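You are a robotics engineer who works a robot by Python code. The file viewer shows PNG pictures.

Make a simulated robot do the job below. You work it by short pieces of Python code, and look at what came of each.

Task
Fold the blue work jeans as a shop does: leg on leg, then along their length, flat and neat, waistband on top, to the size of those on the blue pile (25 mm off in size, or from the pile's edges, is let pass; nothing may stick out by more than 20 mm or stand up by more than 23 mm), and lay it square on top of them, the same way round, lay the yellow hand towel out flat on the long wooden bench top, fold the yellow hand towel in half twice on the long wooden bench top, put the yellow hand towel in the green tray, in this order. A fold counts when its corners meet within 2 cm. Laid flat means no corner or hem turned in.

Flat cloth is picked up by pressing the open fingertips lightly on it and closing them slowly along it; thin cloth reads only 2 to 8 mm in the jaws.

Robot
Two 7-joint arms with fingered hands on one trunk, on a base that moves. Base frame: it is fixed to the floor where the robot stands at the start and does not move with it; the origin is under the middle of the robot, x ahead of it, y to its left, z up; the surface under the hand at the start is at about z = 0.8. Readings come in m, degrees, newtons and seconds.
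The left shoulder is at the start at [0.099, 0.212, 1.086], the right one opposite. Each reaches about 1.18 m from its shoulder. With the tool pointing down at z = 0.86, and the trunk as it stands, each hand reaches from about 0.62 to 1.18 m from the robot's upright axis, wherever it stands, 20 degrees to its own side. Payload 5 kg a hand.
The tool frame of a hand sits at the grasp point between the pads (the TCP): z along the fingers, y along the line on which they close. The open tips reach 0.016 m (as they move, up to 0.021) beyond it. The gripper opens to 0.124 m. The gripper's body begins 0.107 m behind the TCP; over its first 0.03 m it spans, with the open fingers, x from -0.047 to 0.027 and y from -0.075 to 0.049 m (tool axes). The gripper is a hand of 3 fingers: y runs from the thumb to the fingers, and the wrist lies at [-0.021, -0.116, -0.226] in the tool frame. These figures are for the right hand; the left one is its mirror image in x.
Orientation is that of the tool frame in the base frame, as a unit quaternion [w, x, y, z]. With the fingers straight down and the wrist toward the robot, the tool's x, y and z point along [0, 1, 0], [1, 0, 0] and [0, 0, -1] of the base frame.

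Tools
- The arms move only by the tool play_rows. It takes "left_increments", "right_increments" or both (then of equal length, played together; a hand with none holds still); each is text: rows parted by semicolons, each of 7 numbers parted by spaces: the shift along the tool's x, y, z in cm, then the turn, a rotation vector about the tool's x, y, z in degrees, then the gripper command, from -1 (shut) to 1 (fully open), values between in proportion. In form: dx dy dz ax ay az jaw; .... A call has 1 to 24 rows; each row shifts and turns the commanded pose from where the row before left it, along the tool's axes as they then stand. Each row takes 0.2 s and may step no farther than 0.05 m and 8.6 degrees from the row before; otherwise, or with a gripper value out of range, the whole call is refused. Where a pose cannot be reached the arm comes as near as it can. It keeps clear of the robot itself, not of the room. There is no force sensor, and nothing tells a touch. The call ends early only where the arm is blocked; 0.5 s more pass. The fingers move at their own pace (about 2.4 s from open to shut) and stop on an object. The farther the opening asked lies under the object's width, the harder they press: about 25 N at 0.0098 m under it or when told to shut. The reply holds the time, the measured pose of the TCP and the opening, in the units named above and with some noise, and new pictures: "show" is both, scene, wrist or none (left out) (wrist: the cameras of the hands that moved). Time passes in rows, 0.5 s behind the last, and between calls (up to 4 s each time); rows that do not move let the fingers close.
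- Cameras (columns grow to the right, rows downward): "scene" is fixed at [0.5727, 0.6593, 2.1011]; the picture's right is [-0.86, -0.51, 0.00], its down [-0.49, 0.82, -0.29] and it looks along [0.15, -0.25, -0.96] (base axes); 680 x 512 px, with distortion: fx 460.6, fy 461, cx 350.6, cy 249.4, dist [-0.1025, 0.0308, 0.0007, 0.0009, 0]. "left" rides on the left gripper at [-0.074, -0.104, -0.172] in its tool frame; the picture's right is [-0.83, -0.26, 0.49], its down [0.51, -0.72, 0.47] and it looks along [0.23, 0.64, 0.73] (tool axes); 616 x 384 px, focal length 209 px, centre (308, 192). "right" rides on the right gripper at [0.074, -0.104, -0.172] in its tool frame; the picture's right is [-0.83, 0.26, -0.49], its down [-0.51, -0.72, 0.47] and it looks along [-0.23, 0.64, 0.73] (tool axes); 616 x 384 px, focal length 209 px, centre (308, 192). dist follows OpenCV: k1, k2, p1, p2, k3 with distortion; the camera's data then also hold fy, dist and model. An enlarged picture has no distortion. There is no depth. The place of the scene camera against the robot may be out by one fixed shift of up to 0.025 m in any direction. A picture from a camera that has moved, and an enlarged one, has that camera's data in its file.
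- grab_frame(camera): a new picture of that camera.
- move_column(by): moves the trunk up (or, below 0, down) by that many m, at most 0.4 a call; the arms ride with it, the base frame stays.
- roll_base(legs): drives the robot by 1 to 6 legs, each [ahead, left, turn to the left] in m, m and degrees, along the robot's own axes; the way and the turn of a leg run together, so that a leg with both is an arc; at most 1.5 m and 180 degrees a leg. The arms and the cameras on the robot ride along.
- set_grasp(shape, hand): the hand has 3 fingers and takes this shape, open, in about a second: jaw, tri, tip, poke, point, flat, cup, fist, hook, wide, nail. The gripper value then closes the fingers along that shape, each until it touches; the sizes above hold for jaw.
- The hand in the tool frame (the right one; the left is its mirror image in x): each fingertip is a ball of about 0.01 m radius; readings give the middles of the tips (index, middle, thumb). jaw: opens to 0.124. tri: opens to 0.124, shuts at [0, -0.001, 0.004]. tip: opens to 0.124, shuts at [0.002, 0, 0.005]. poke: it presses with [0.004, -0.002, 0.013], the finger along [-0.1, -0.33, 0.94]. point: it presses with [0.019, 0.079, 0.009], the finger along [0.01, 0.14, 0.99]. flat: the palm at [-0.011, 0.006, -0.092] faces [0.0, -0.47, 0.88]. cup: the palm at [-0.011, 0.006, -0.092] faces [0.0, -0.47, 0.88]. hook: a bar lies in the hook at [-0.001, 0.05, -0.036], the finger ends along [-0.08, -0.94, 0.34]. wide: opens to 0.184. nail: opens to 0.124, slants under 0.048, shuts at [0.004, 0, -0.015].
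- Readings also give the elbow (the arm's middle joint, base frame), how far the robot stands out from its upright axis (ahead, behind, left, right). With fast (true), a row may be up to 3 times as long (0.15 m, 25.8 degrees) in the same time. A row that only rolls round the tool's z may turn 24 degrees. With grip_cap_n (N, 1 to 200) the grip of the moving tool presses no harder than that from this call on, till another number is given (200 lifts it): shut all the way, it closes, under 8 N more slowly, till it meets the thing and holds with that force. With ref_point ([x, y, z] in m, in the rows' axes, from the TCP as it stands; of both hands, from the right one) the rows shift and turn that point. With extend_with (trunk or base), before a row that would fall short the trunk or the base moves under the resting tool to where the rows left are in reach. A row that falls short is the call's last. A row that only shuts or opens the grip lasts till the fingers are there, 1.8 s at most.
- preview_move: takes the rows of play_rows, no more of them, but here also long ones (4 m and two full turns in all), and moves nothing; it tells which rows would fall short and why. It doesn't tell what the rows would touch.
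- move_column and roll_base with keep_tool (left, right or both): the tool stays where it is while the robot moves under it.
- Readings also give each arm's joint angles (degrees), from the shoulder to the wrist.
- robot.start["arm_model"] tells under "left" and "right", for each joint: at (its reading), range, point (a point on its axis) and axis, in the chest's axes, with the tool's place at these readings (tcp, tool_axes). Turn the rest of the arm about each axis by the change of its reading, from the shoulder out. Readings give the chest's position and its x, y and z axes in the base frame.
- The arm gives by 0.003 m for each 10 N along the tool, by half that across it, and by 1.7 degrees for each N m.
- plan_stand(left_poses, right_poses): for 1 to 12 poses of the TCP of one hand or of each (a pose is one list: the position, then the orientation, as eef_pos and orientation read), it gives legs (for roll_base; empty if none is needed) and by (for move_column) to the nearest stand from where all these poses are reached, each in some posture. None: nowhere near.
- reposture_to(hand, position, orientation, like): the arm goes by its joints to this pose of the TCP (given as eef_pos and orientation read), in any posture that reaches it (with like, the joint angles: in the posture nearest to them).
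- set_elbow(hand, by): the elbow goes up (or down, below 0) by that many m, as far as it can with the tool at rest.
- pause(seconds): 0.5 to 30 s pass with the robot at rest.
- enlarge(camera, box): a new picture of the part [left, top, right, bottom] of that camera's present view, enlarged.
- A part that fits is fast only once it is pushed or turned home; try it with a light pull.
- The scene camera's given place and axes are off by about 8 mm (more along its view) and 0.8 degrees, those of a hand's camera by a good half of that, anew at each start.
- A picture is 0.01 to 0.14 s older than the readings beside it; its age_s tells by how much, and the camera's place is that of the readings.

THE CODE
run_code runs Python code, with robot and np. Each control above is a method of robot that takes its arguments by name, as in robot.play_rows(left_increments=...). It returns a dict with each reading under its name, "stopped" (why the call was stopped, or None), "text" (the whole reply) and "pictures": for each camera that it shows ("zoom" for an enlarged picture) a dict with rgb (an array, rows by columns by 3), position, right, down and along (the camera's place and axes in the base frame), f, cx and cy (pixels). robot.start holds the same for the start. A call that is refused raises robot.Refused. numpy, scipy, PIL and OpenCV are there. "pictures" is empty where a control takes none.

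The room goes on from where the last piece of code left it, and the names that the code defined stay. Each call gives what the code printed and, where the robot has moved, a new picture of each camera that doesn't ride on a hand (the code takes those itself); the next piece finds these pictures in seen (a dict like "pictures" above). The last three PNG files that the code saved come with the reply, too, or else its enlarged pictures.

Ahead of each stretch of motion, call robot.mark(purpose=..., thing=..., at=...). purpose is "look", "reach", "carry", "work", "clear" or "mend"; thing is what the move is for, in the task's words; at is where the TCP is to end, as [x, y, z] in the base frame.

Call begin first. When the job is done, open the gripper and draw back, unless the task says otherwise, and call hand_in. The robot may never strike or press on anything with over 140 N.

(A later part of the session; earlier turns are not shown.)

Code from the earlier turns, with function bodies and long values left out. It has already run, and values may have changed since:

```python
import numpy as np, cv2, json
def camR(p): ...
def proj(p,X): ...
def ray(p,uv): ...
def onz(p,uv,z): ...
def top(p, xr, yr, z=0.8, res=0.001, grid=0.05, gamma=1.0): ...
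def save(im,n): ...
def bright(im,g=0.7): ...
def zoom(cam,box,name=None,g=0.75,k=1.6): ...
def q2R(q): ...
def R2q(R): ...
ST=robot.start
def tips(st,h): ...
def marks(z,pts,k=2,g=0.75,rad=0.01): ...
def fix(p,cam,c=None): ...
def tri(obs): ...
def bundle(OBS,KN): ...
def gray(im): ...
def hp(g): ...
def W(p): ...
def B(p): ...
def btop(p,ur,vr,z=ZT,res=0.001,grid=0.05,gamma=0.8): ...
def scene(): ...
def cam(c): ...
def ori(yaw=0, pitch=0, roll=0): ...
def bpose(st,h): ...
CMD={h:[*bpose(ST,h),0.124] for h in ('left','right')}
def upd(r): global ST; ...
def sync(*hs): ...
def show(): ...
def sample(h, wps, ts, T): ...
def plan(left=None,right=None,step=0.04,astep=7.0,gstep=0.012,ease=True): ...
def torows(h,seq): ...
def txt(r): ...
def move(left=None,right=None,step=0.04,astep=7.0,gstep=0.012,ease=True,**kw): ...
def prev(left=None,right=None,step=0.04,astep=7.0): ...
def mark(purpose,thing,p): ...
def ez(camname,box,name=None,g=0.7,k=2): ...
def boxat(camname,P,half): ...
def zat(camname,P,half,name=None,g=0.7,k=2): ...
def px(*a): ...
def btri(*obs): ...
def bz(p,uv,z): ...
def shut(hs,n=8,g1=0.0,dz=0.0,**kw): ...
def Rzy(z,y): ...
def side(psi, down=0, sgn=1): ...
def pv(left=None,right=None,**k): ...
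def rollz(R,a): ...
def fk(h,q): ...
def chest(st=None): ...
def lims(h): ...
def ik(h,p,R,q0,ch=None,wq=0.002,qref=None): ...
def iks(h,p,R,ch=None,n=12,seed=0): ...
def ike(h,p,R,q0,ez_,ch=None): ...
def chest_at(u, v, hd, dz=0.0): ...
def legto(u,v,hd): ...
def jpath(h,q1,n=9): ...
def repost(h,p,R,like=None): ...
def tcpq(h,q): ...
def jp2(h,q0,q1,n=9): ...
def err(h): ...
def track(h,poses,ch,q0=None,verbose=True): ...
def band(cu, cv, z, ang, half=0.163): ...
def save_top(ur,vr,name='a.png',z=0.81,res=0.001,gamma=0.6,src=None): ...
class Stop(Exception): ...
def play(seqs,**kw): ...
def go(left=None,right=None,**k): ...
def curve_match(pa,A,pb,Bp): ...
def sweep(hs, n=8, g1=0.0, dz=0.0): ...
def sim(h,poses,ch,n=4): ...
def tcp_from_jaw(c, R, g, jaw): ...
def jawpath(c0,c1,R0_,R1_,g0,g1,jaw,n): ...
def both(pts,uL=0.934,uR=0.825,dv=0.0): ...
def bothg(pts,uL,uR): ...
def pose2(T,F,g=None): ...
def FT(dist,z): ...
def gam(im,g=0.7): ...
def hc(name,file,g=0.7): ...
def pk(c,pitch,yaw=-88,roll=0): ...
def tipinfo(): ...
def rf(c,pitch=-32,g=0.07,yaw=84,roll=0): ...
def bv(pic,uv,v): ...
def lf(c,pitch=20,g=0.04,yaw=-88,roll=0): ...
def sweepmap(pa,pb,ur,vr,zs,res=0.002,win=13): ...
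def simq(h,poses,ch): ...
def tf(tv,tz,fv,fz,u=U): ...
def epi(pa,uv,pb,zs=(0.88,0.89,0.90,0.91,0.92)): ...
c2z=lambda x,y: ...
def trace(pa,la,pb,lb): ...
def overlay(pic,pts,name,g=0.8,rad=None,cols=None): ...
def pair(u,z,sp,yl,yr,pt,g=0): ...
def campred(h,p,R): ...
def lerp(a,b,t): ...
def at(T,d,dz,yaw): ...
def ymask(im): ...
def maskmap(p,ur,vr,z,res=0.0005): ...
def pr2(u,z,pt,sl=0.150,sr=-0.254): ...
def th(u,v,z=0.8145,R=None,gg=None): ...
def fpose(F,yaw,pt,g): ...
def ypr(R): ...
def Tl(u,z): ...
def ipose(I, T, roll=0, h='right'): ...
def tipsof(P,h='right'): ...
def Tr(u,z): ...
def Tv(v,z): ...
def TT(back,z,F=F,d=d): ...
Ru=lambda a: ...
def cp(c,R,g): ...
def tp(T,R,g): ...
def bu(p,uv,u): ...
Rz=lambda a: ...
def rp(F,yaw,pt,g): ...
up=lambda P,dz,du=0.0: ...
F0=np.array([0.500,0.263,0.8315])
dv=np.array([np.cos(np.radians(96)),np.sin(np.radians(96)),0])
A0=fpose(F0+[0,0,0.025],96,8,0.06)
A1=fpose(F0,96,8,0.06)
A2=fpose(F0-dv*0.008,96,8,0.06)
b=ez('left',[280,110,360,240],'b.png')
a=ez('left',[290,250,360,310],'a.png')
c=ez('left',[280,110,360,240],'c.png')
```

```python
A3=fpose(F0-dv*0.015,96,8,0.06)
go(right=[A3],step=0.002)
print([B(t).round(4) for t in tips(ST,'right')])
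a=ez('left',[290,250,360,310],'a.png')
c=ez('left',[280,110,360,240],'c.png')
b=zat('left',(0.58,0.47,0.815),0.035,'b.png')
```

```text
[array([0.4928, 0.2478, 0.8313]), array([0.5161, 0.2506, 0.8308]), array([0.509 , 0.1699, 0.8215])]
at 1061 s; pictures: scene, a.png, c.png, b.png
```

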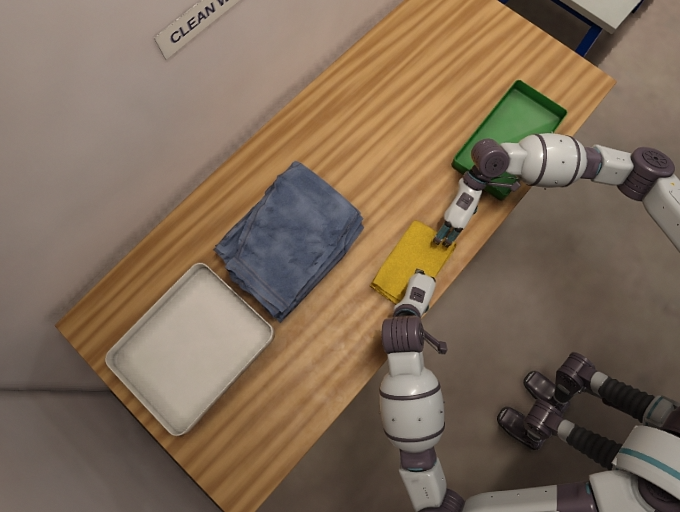

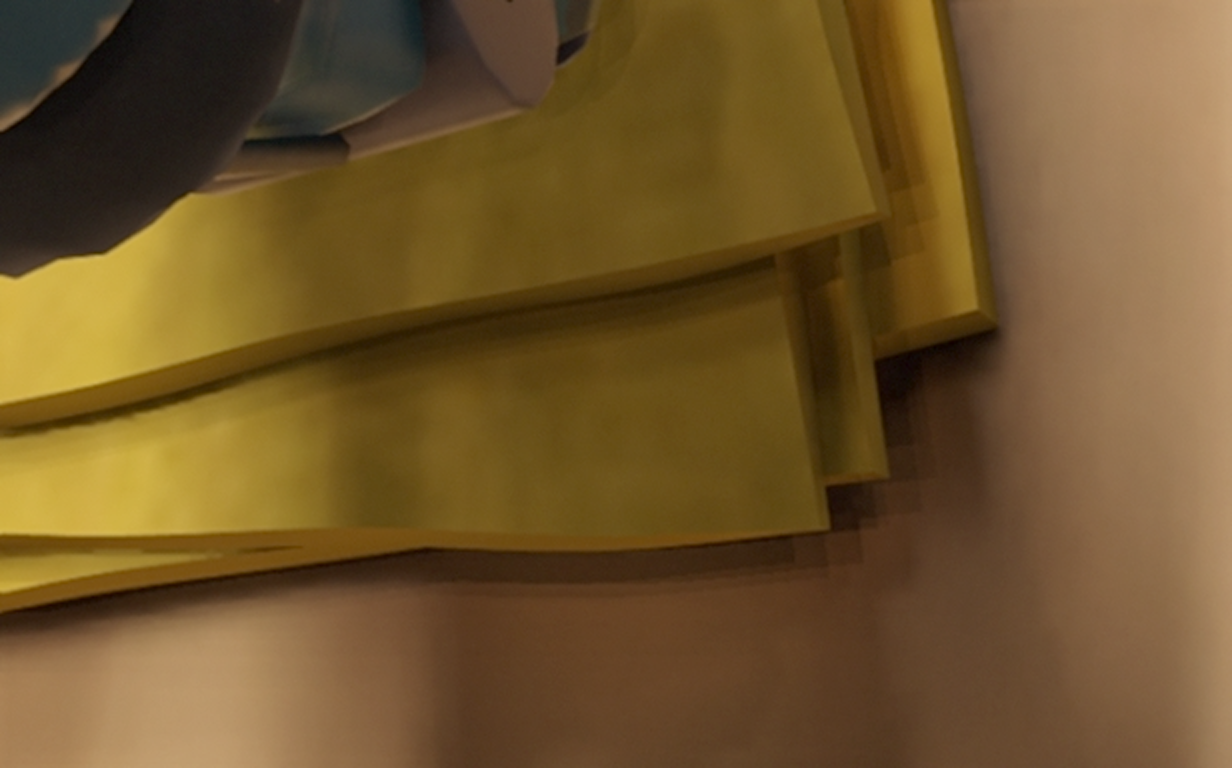

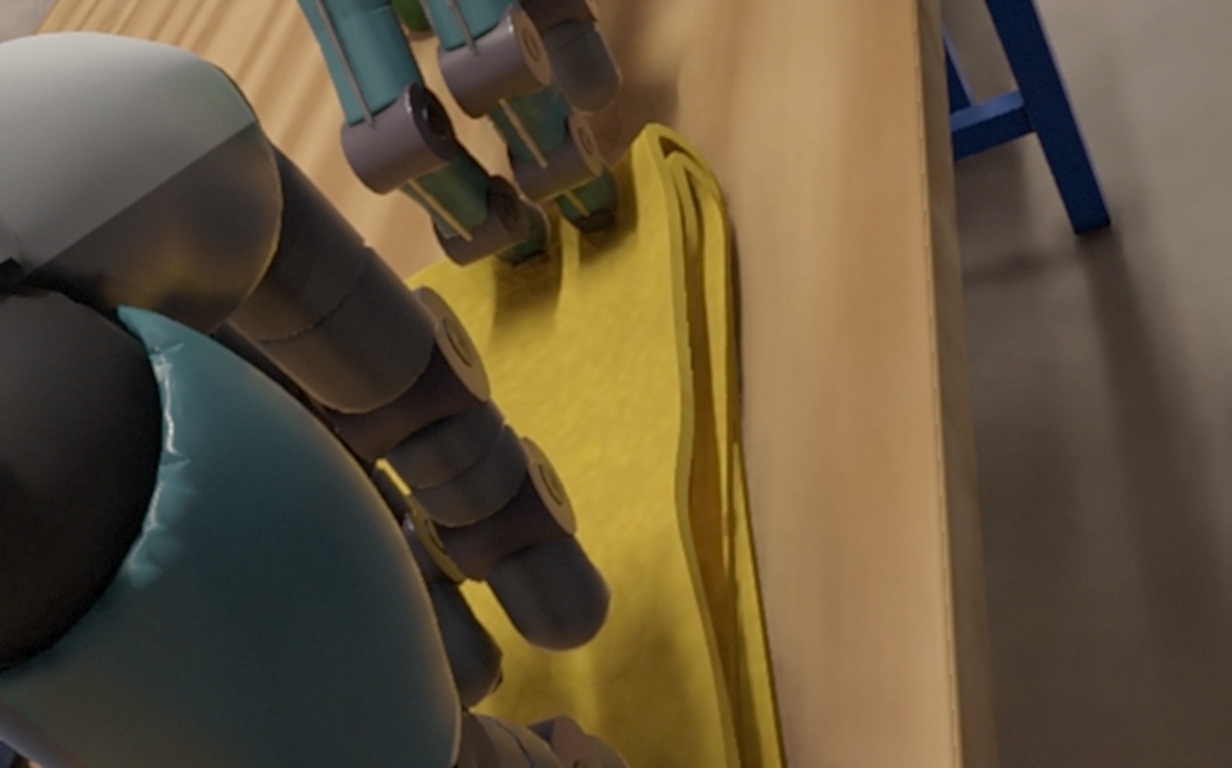

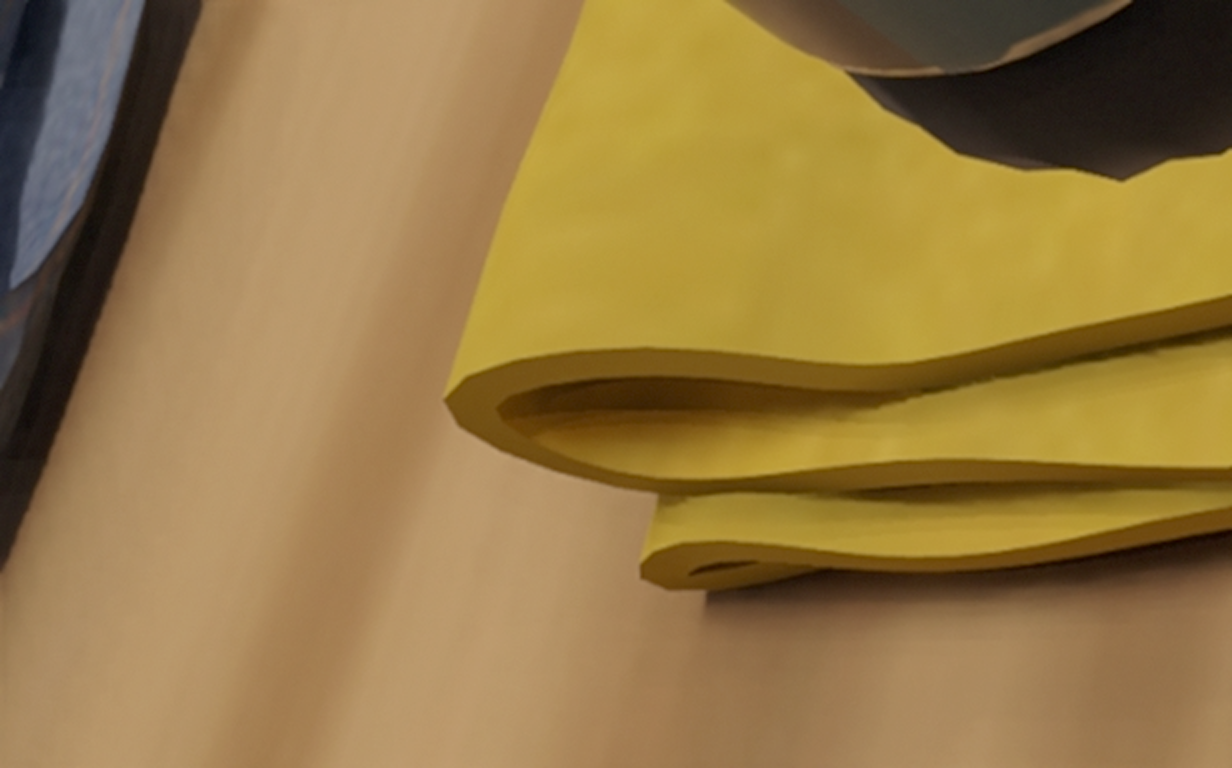

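```python
A4=fpose(F0-dv*0.020+[0,0,-0.001],96,8,0.06)
go(right=[A4],step=0.002)
print([B(t).round(4) for t in tips(ST,'right')])
a=ez('left',[290,245,360,305],'a.png')
c=ez('left',[295,115,355,185],'c.png')
b=zat('right',(0.49,0.24,0.82),0.05,'b.png')
```

```text
[array([0.4961, 0.2438, 0.8312]), array([0.5178, 0.2468, 0.8305]), array([0.5108, 0.1662, 0.8212])]
at 1062 s; pictures: scene, a.png, c.png, b.png
```

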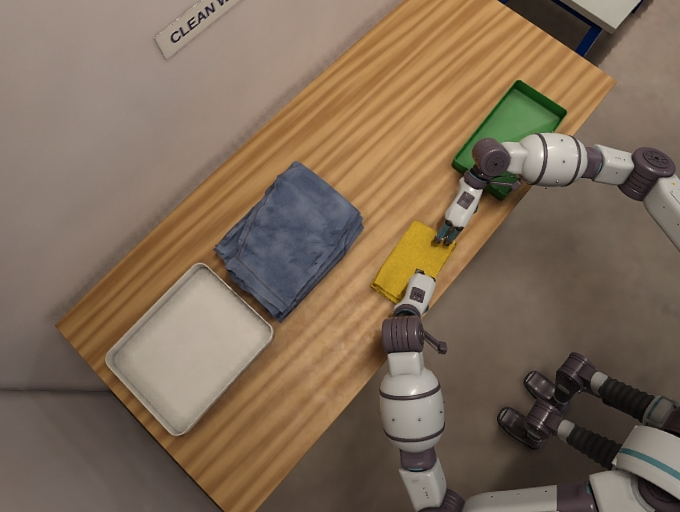

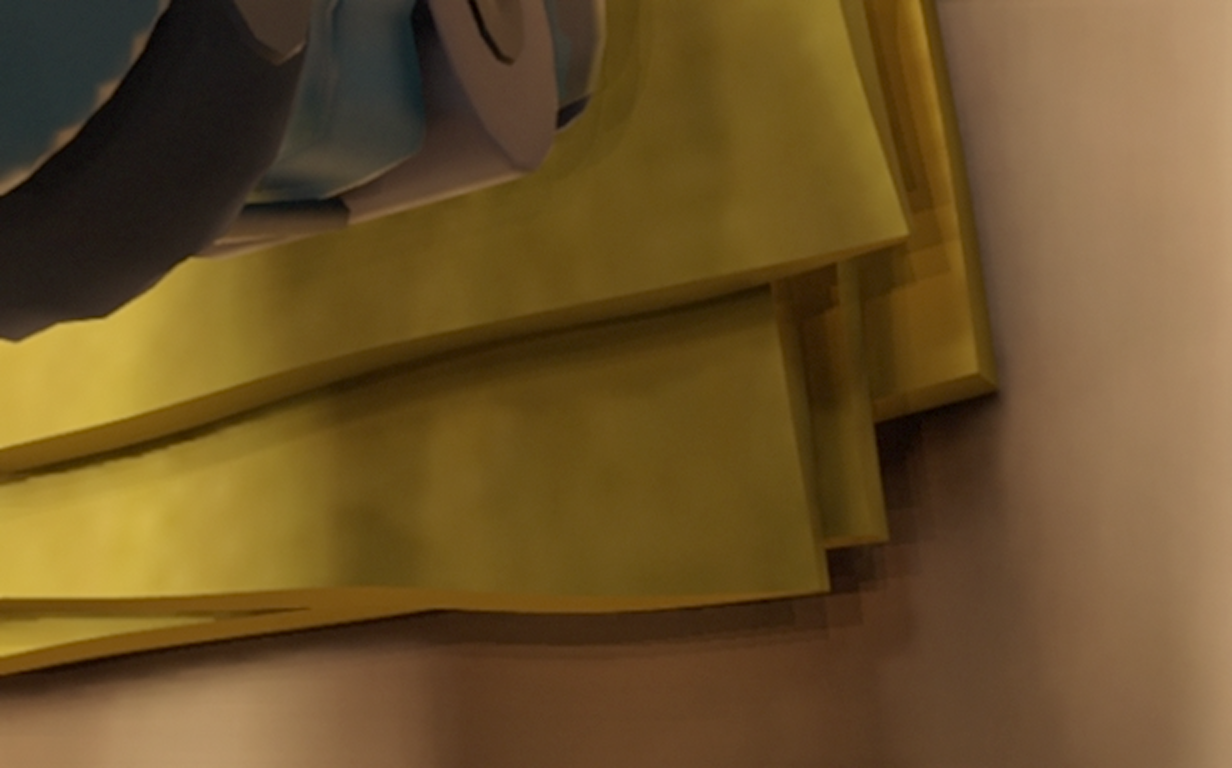

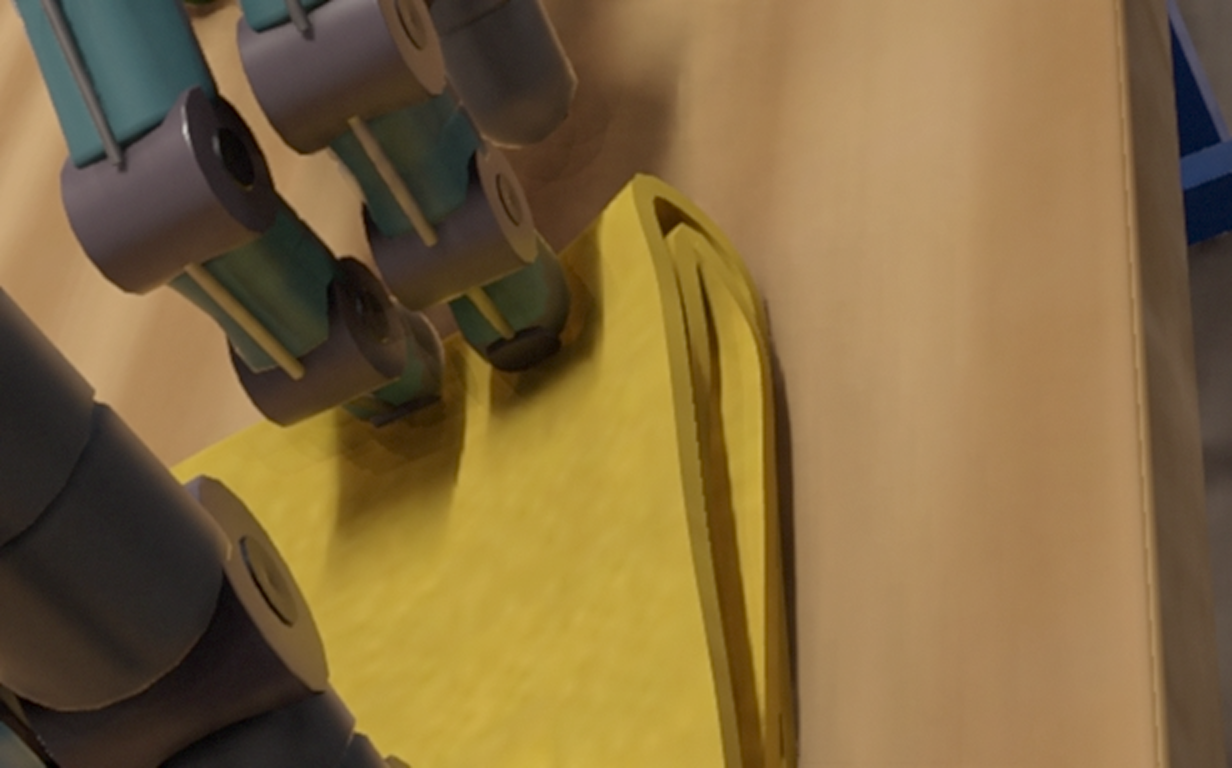

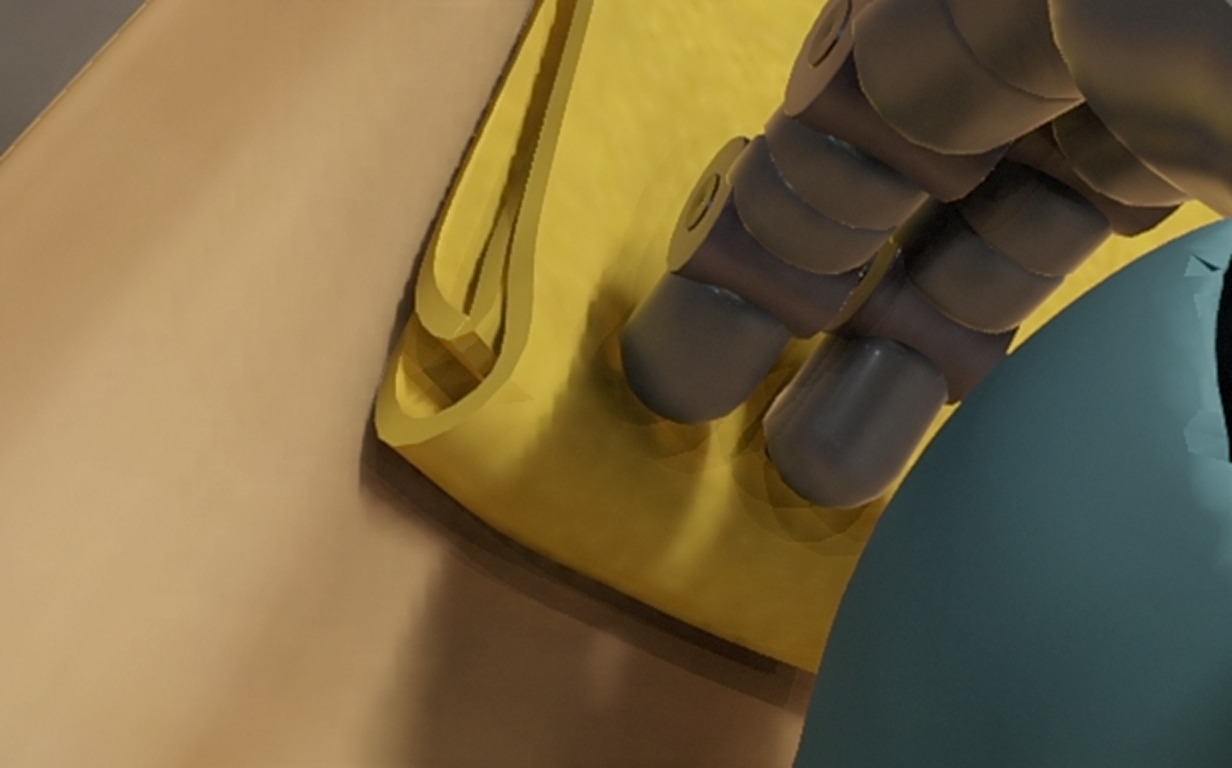

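```python
T0=np.array([0.4545,0.449,0.8345]); Ff=np.array([0.465,0.412,0.8275]); sh=np.array([0.001,0.018,0])
Q0=pose2(T0,Ff); Q1=pose2(T0+sh,Ff+sh)
A5=fpose(F0-dv*0.002+[0,0,0.001],96,8,0.06)
print(ypr(Q0[1]),Q0[2],tipsof(Q0,'left'))
mark('work','yellow hand towel',Q1[0])
go(left=[up(Q0,0.008),Q0],step=0.006)
print([B(t).round(4) for t in tips(ST,'left')])
go(left=[Q1],right=[A5],step=0.003)
print([B(t).round(4) for t in tips(ST,'left')],[B(t).round(4) for t in tips(ST,'right')])
a=zat('left',(0.445,0.455,0.815),0.035,'a.png')
c=zat('left',(0.46,0.33,0.82),0.09,'c.png')
b=zat('right',(0.49,0.25,0.82),0.05,'b.png')
```

```text
(np.float64(-74.2), np.float64(-7.4), array([0.96, 0.27, 0.  ])) 0.017784661916793894 [array([0.457 , 0.4109, 0.8276]), array([0.4802, 0.417 , 0.8276]), array([0.4545, 0.4489, 0.8345])]
[array([0.458 , 0.4102, 0.8279]), array([0.4806, 0.4177, 0.8281]), array([0.4552, 0.4493, 0.835 ])]
[array([0.4589, 0.429 , 0.8291]), array([0.4821, 0.4359, 0.829 ]), array([0.4567, 0.4675, 0.8359])] [array([0.4941, 0.2607, 0.8341]), array([0.5158, 0.2638, 0.8332]), array([0.5089, 0.1831, 0.824 ])]
at 1065 s; pictures: scene, a.png, c.png, b.png
```

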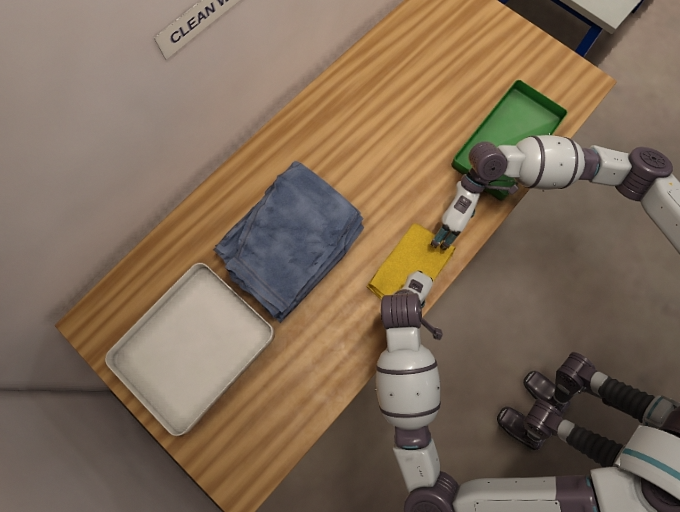

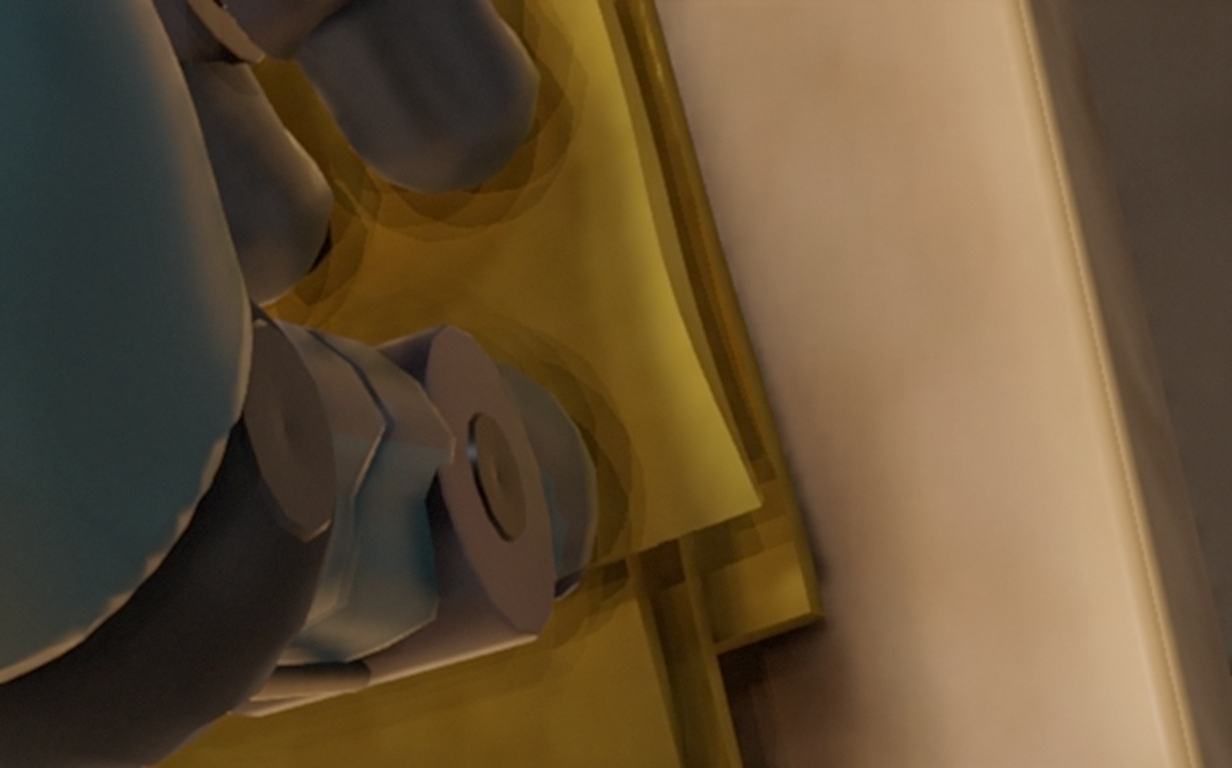

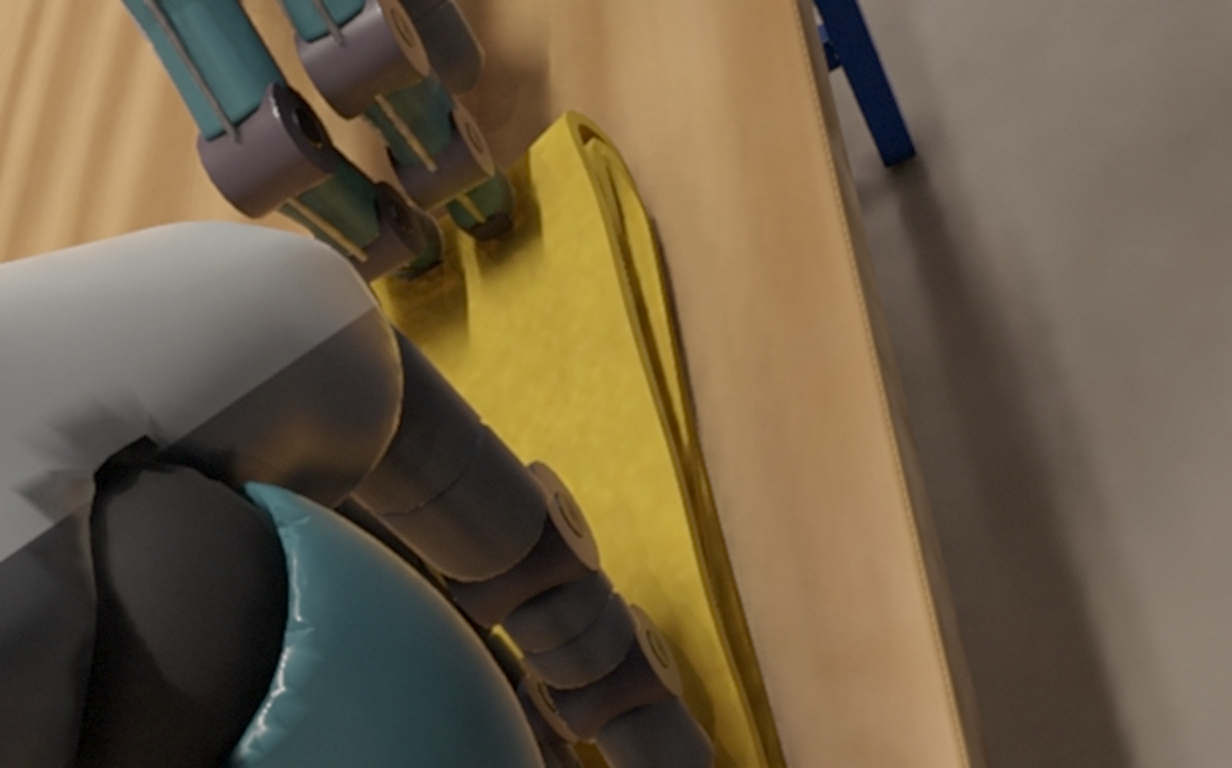

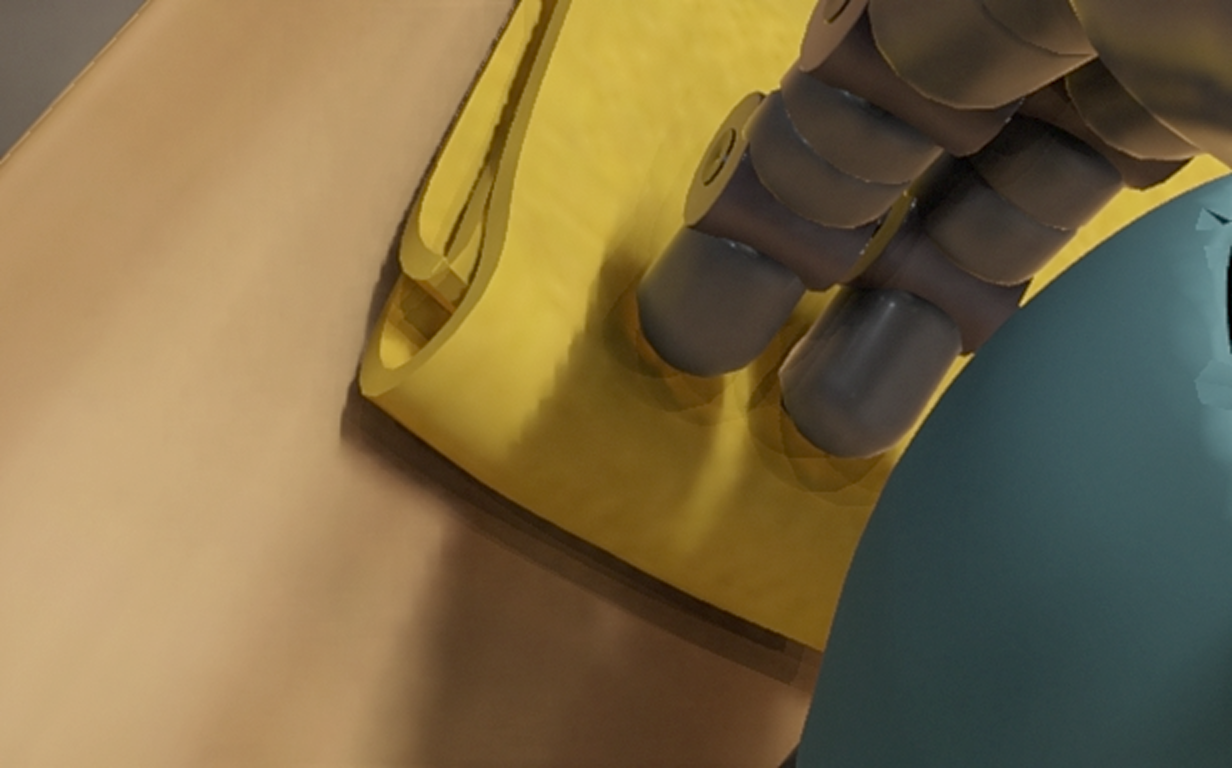

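```python
a=zat('left',(0.445,0.475,0.815),0.04,'a.png')
b=zat('left',(0.53,0.49,0.815),0.07,'b.png')
c=zat('scene',(0.53,0.35,0.82),0.17,'c.png')
```

```text
at 1065 s; pictures: a.png, b.png, c.png
```

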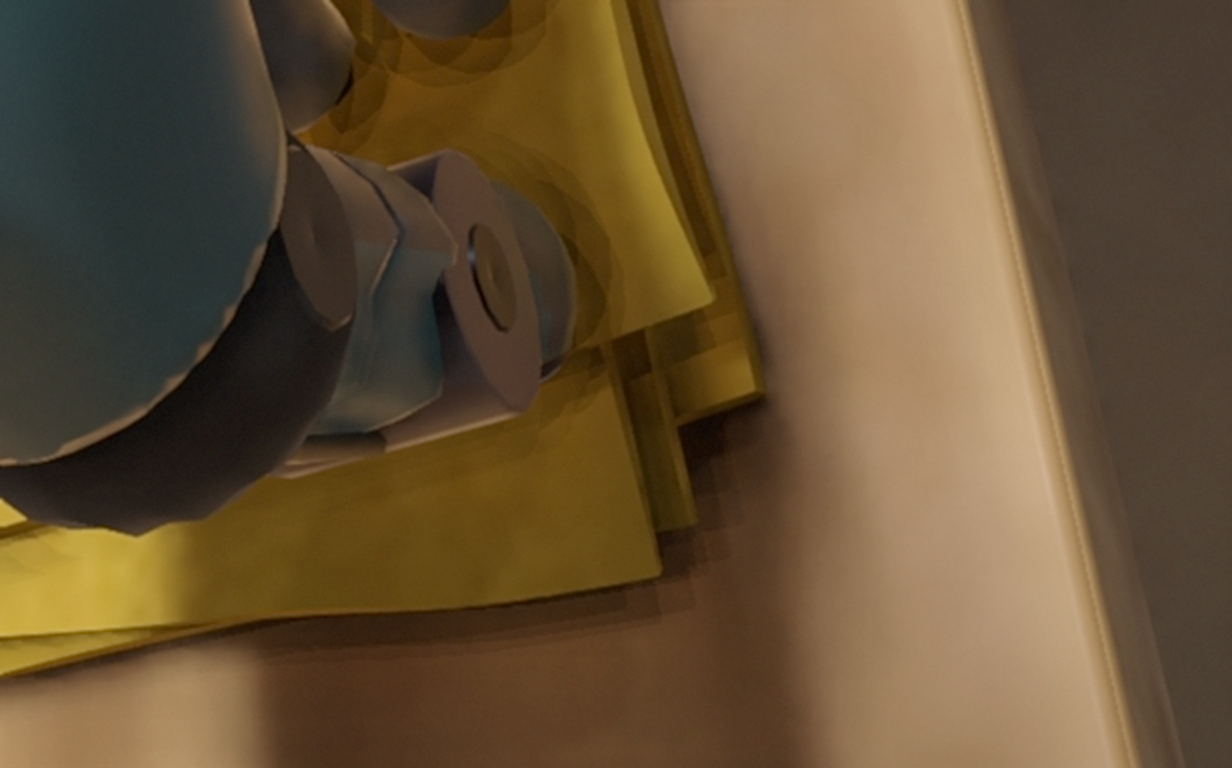

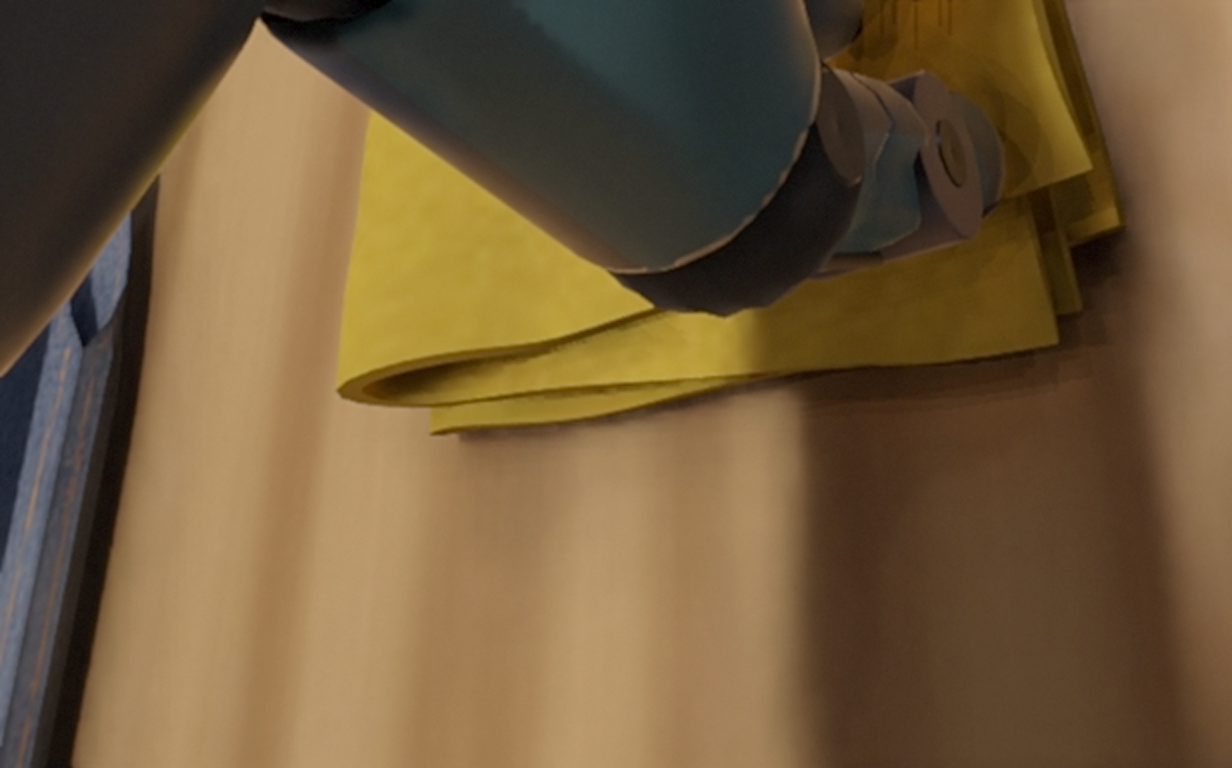

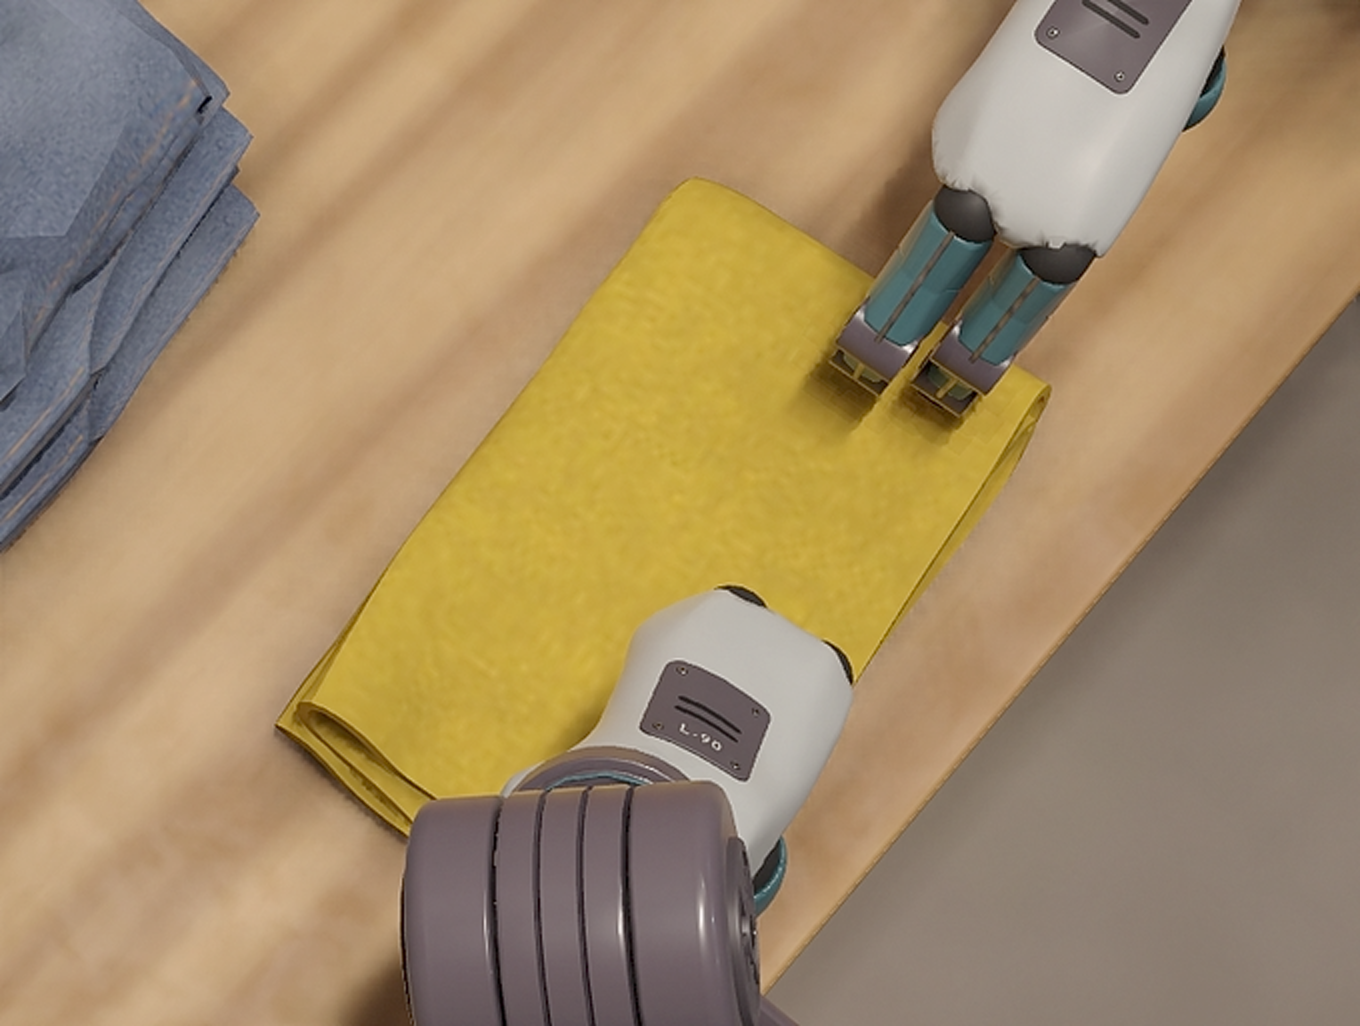

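```python
for n,uv,z in [('L1',(755,390),0.8055),('L2',(686,526),0.810),('L3',(655,575),0.8145),('L4',(707,302),0.822)]:
    print(n,[bz(a,uv,zz).round(4) for zz in (z-0.003,z,z+0.003)])
print('top far',btri((b,(337,391)),(c,(294,709))))
print('bot far',btri((b,(430,432)),(c,(276,726))))
print(B(a['position']))
d=zat('right',(0.445,0.45,0.82),0.07,'c.png')
```

```text
L1 [array([0.4349, 0.475 , 0.8025]), array([0.434 , 0.4754, 0.8055]), array([0.433 , 0.4759, 0.8085])]
L2 [array([0.4432, 0.4879, 0.807 ]), array([0.4422, 0.4882, 0.81  ]), array([0.4411, 0.4885, 0.813 ])]
L3 [array([0.4457, 0.4925, 0.8115]), array([0.4446, 0.4928, 0.8145]), array([0.4434, 0.493 , 0.8175])]
L4 [array([0.4333, 0.4683, 0.819 ]), array([0.4323, 0.469 , 0.822 ]), array([0.4313, 0.4696, 0.825 ])]
top far (array([0.5815, 0.4864, 0.8331]), [array([1., 6.]), array([ 2., -3.])])
bot far (array([0.585 , 0.4915, 0.8066]), [array([-1., -5.]), array([-2.,  2.])])
[0.3687 0.5091 1.0154]
at 1065 s; pictures: c.png
```

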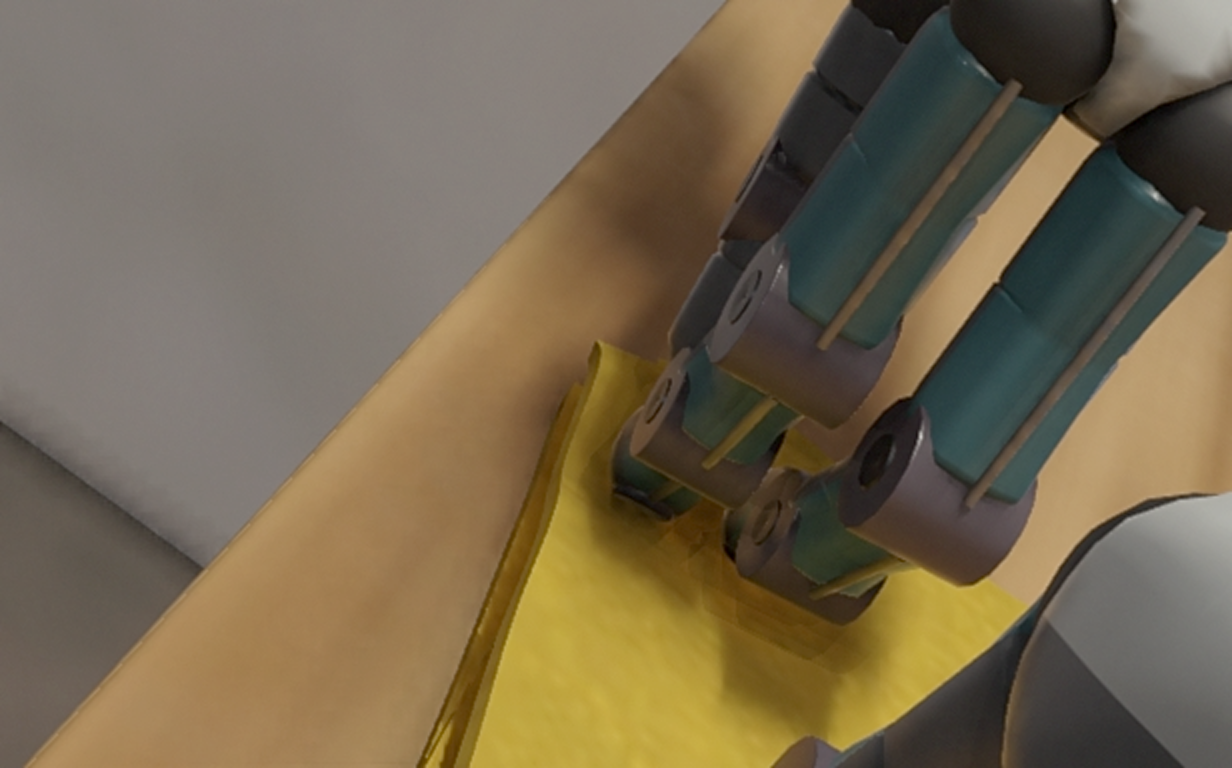

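```python
A6=fpose(F0+dv*0.017+[0.002,0,-0.0005],96,8,0.06)
mark('work','yellow hand towel',A6[0])
go(right=[fpose(F0+dv*0.000+[0,0,-0.0005],96,8,0.06),A6],step=0.003)
print([B(t).round(4) for t in tips(ST,'right')])
c=zat('left',(0.46,0.33,0.82),0.09,'c.png')
b=zat('right',(0.49,0.28,0.82),0.07,'b.png')
```

```text
[array([0.4941, 0.2802, 0.8317]), array([0.5158, 0.2832, 0.831 ]), array([0.5088, 0.2026, 0.8217])]
at 1067 s; pictures: scene, c.png, b.png
```

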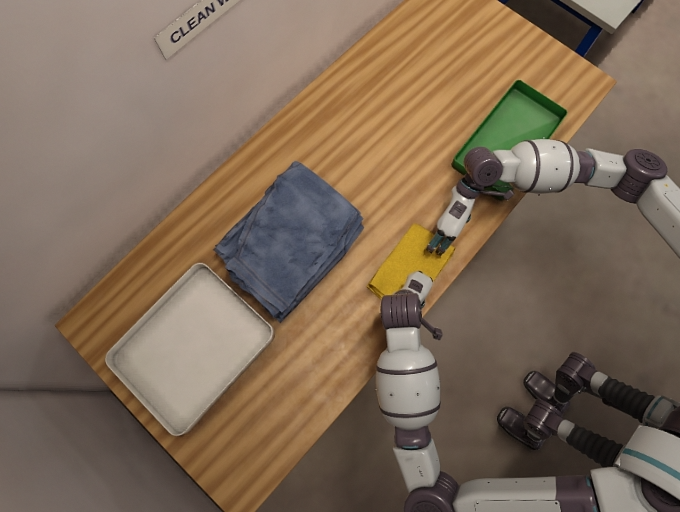

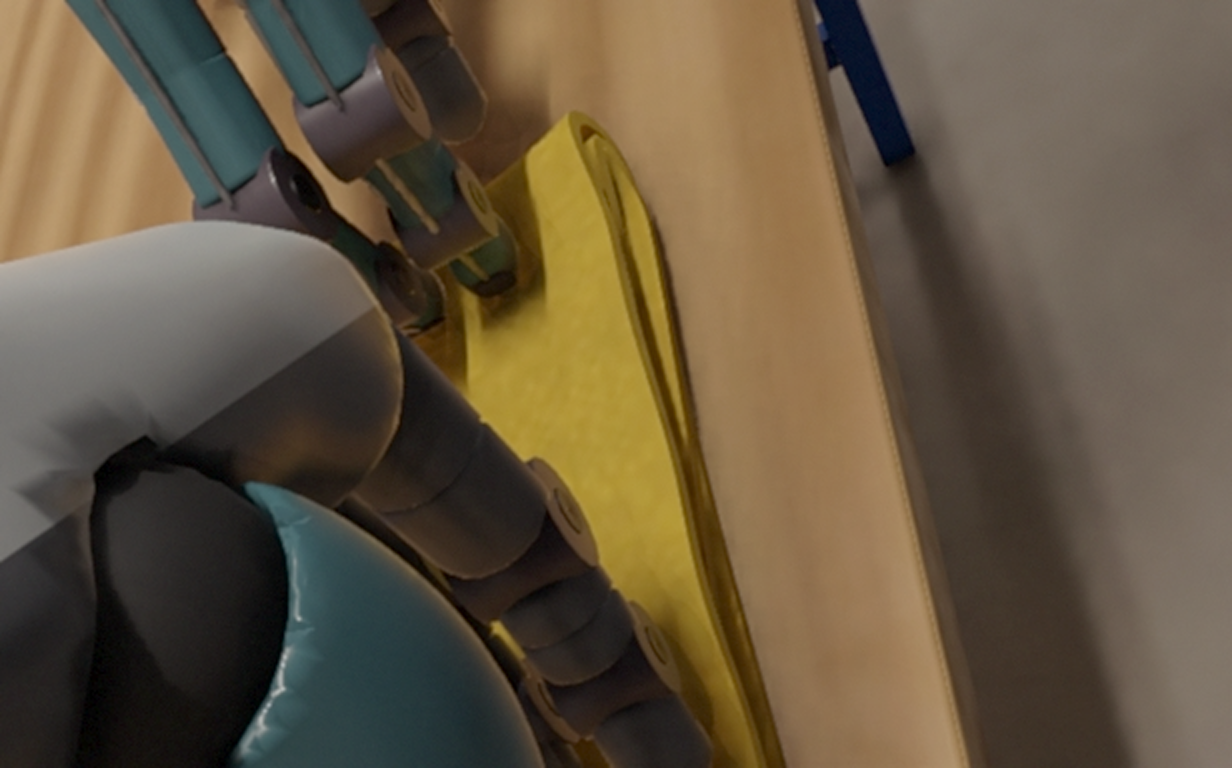

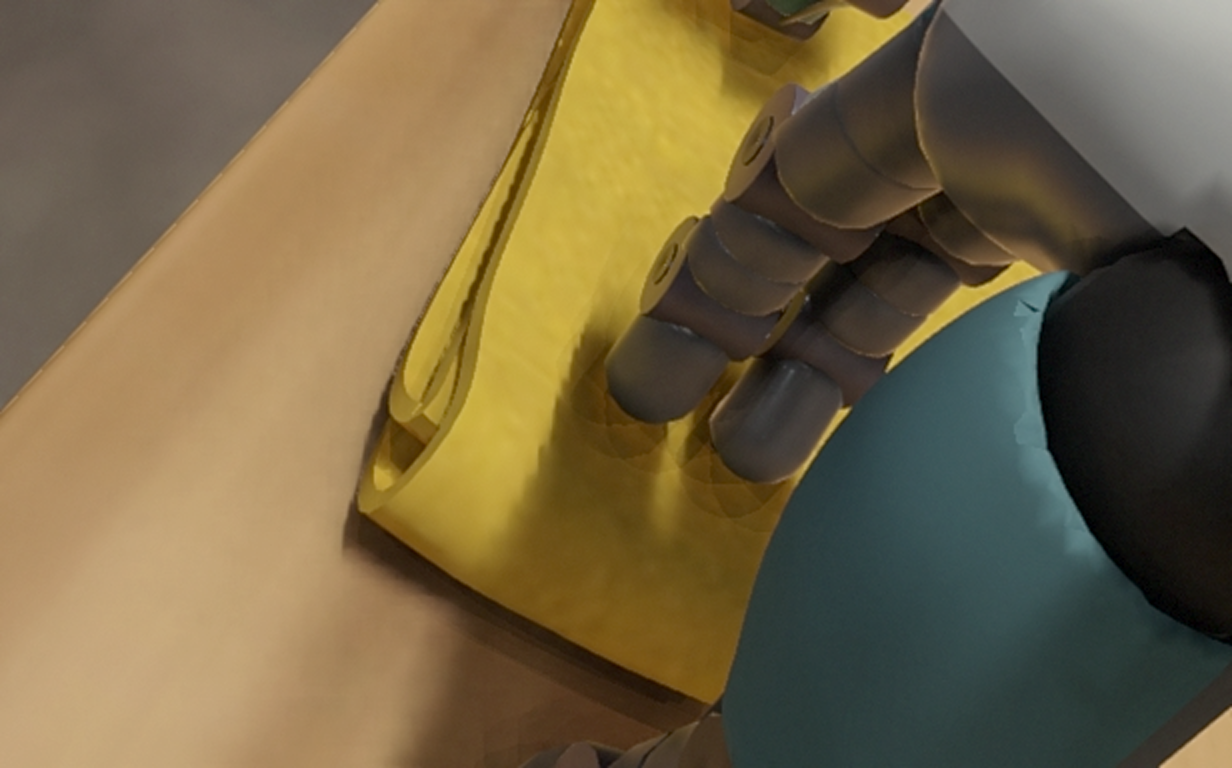

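```python
yw=-15; d=np.array([np.cos(np.radians(yw)),np.sin(np.radians(yw)),0]); H=np.array([0.4350,0.455,0]); F=H+0.030*d; F[2]=0.827
G0=pose2(TT(0.048,0.8165,F,d),F)
print(ypr(G0[1]),G0[2],tipsof(G0,'left'))
Ru0=up(CMD['right'],0.03); Rh=(np.array([0.535,0.205,0.875]),ori(94,8),0.06)
print(pv(left=[up(CMD['left'],0.015),up(G0,0.018)],right=[up(CMD['right'],0.015),Rh]))
print(simq('left',[(G0[0],G0[1])],chest())[0])
```

```text
(np.float64(-15.0), np.float64(14.6), array([0.26, 0.97, 0.  ])) 0.02860090724976708 [array([0.4612, 0.4397, 0.8268]), array([0.4679, 0.4628, 0.8269]), array([0.4174, 0.4597, 0.8165])]
11 rows: every row is in reach
   l [0.44 0.45 0.83] [ 136.   56. -131.  127.   17.  -46.   94.] e 0.000 m 16 elb [0.11 0.87 1.23] wr [0.28 0.52 1.01]
at 1067 s; pictures: scene
```

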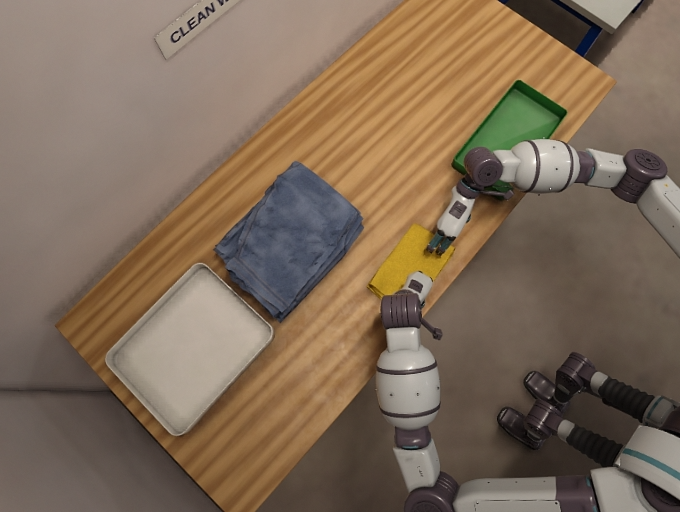

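```python
yw=-28; d=np.array([np.cos(np.radians(yw)),np.sin(np.radians(yw)),0]); H=np.array([0.4345,0.456,0]); F=H+0.031*d; F[2]=0.827
G0=pose2(TT(0.050,0.8165,F,d),F)
print(ypr(G0[1]),G0[2],tipsof(G0,'left'))
print(simq('left',[(G0[0],G0[1])],chest())[0])
mark('reach','yellow hand towel',G0[0])
go(left=[up(CMD['left'],0.018),up(G0,0.020)],right=[up(CMD['right'],0.015),Rh],step=0.015,astep=5)
show()
a=zat('left',(0.445,0.455,0.82),0.045,'a.png')
b=zat('right',(0.445,0.45,0.82),0.07,'b.png')
c=zat('right',(0.49,0.26,0.82),0.06,'c.png')
```

```text
(np.float64(-28.0), np.float64(14.0), array([0.47, 0.88, 0.  ])) 0.030538820320220764 [array([0.4575, 0.4347, 0.8268]), array([0.4692, 0.4557, 0.8269]), array([0.4175, 0.465 , 0.8165])]
   l [0.44 0.45 0.83] [ 137.   59. -131.  124.   21.  -31.   80.] e 0.000 m 15 elb [0.1  0.88 1.23] wr [0.3  0.55 1.02]

left p [0.4386 0.4535 0.845 ] err [-0.4 -0.1 -0.6] ang 0.1 open 0.0306 q [59.6, 52.9, -34.4, 124.3, 43.0, -59.4, 24.1] elb [-0.    0.85  0.92]
right p [0.5349 0.2067 0.8757] err [-0.1  1.7  0.7] ang 0.3 open 0.0589 q [97.8, 37.2, -64.0, 83.6, 106.1, -71.3, -56.2] elb [ 0.21 -0.2   1.03]
base [-0.2475  0.2734] 0.6000000000000014 trunk [-0.371, 0.192] t 1070.5 stopped None
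at 1071 s; pictures: scene, a.png, b.png, c.png
```

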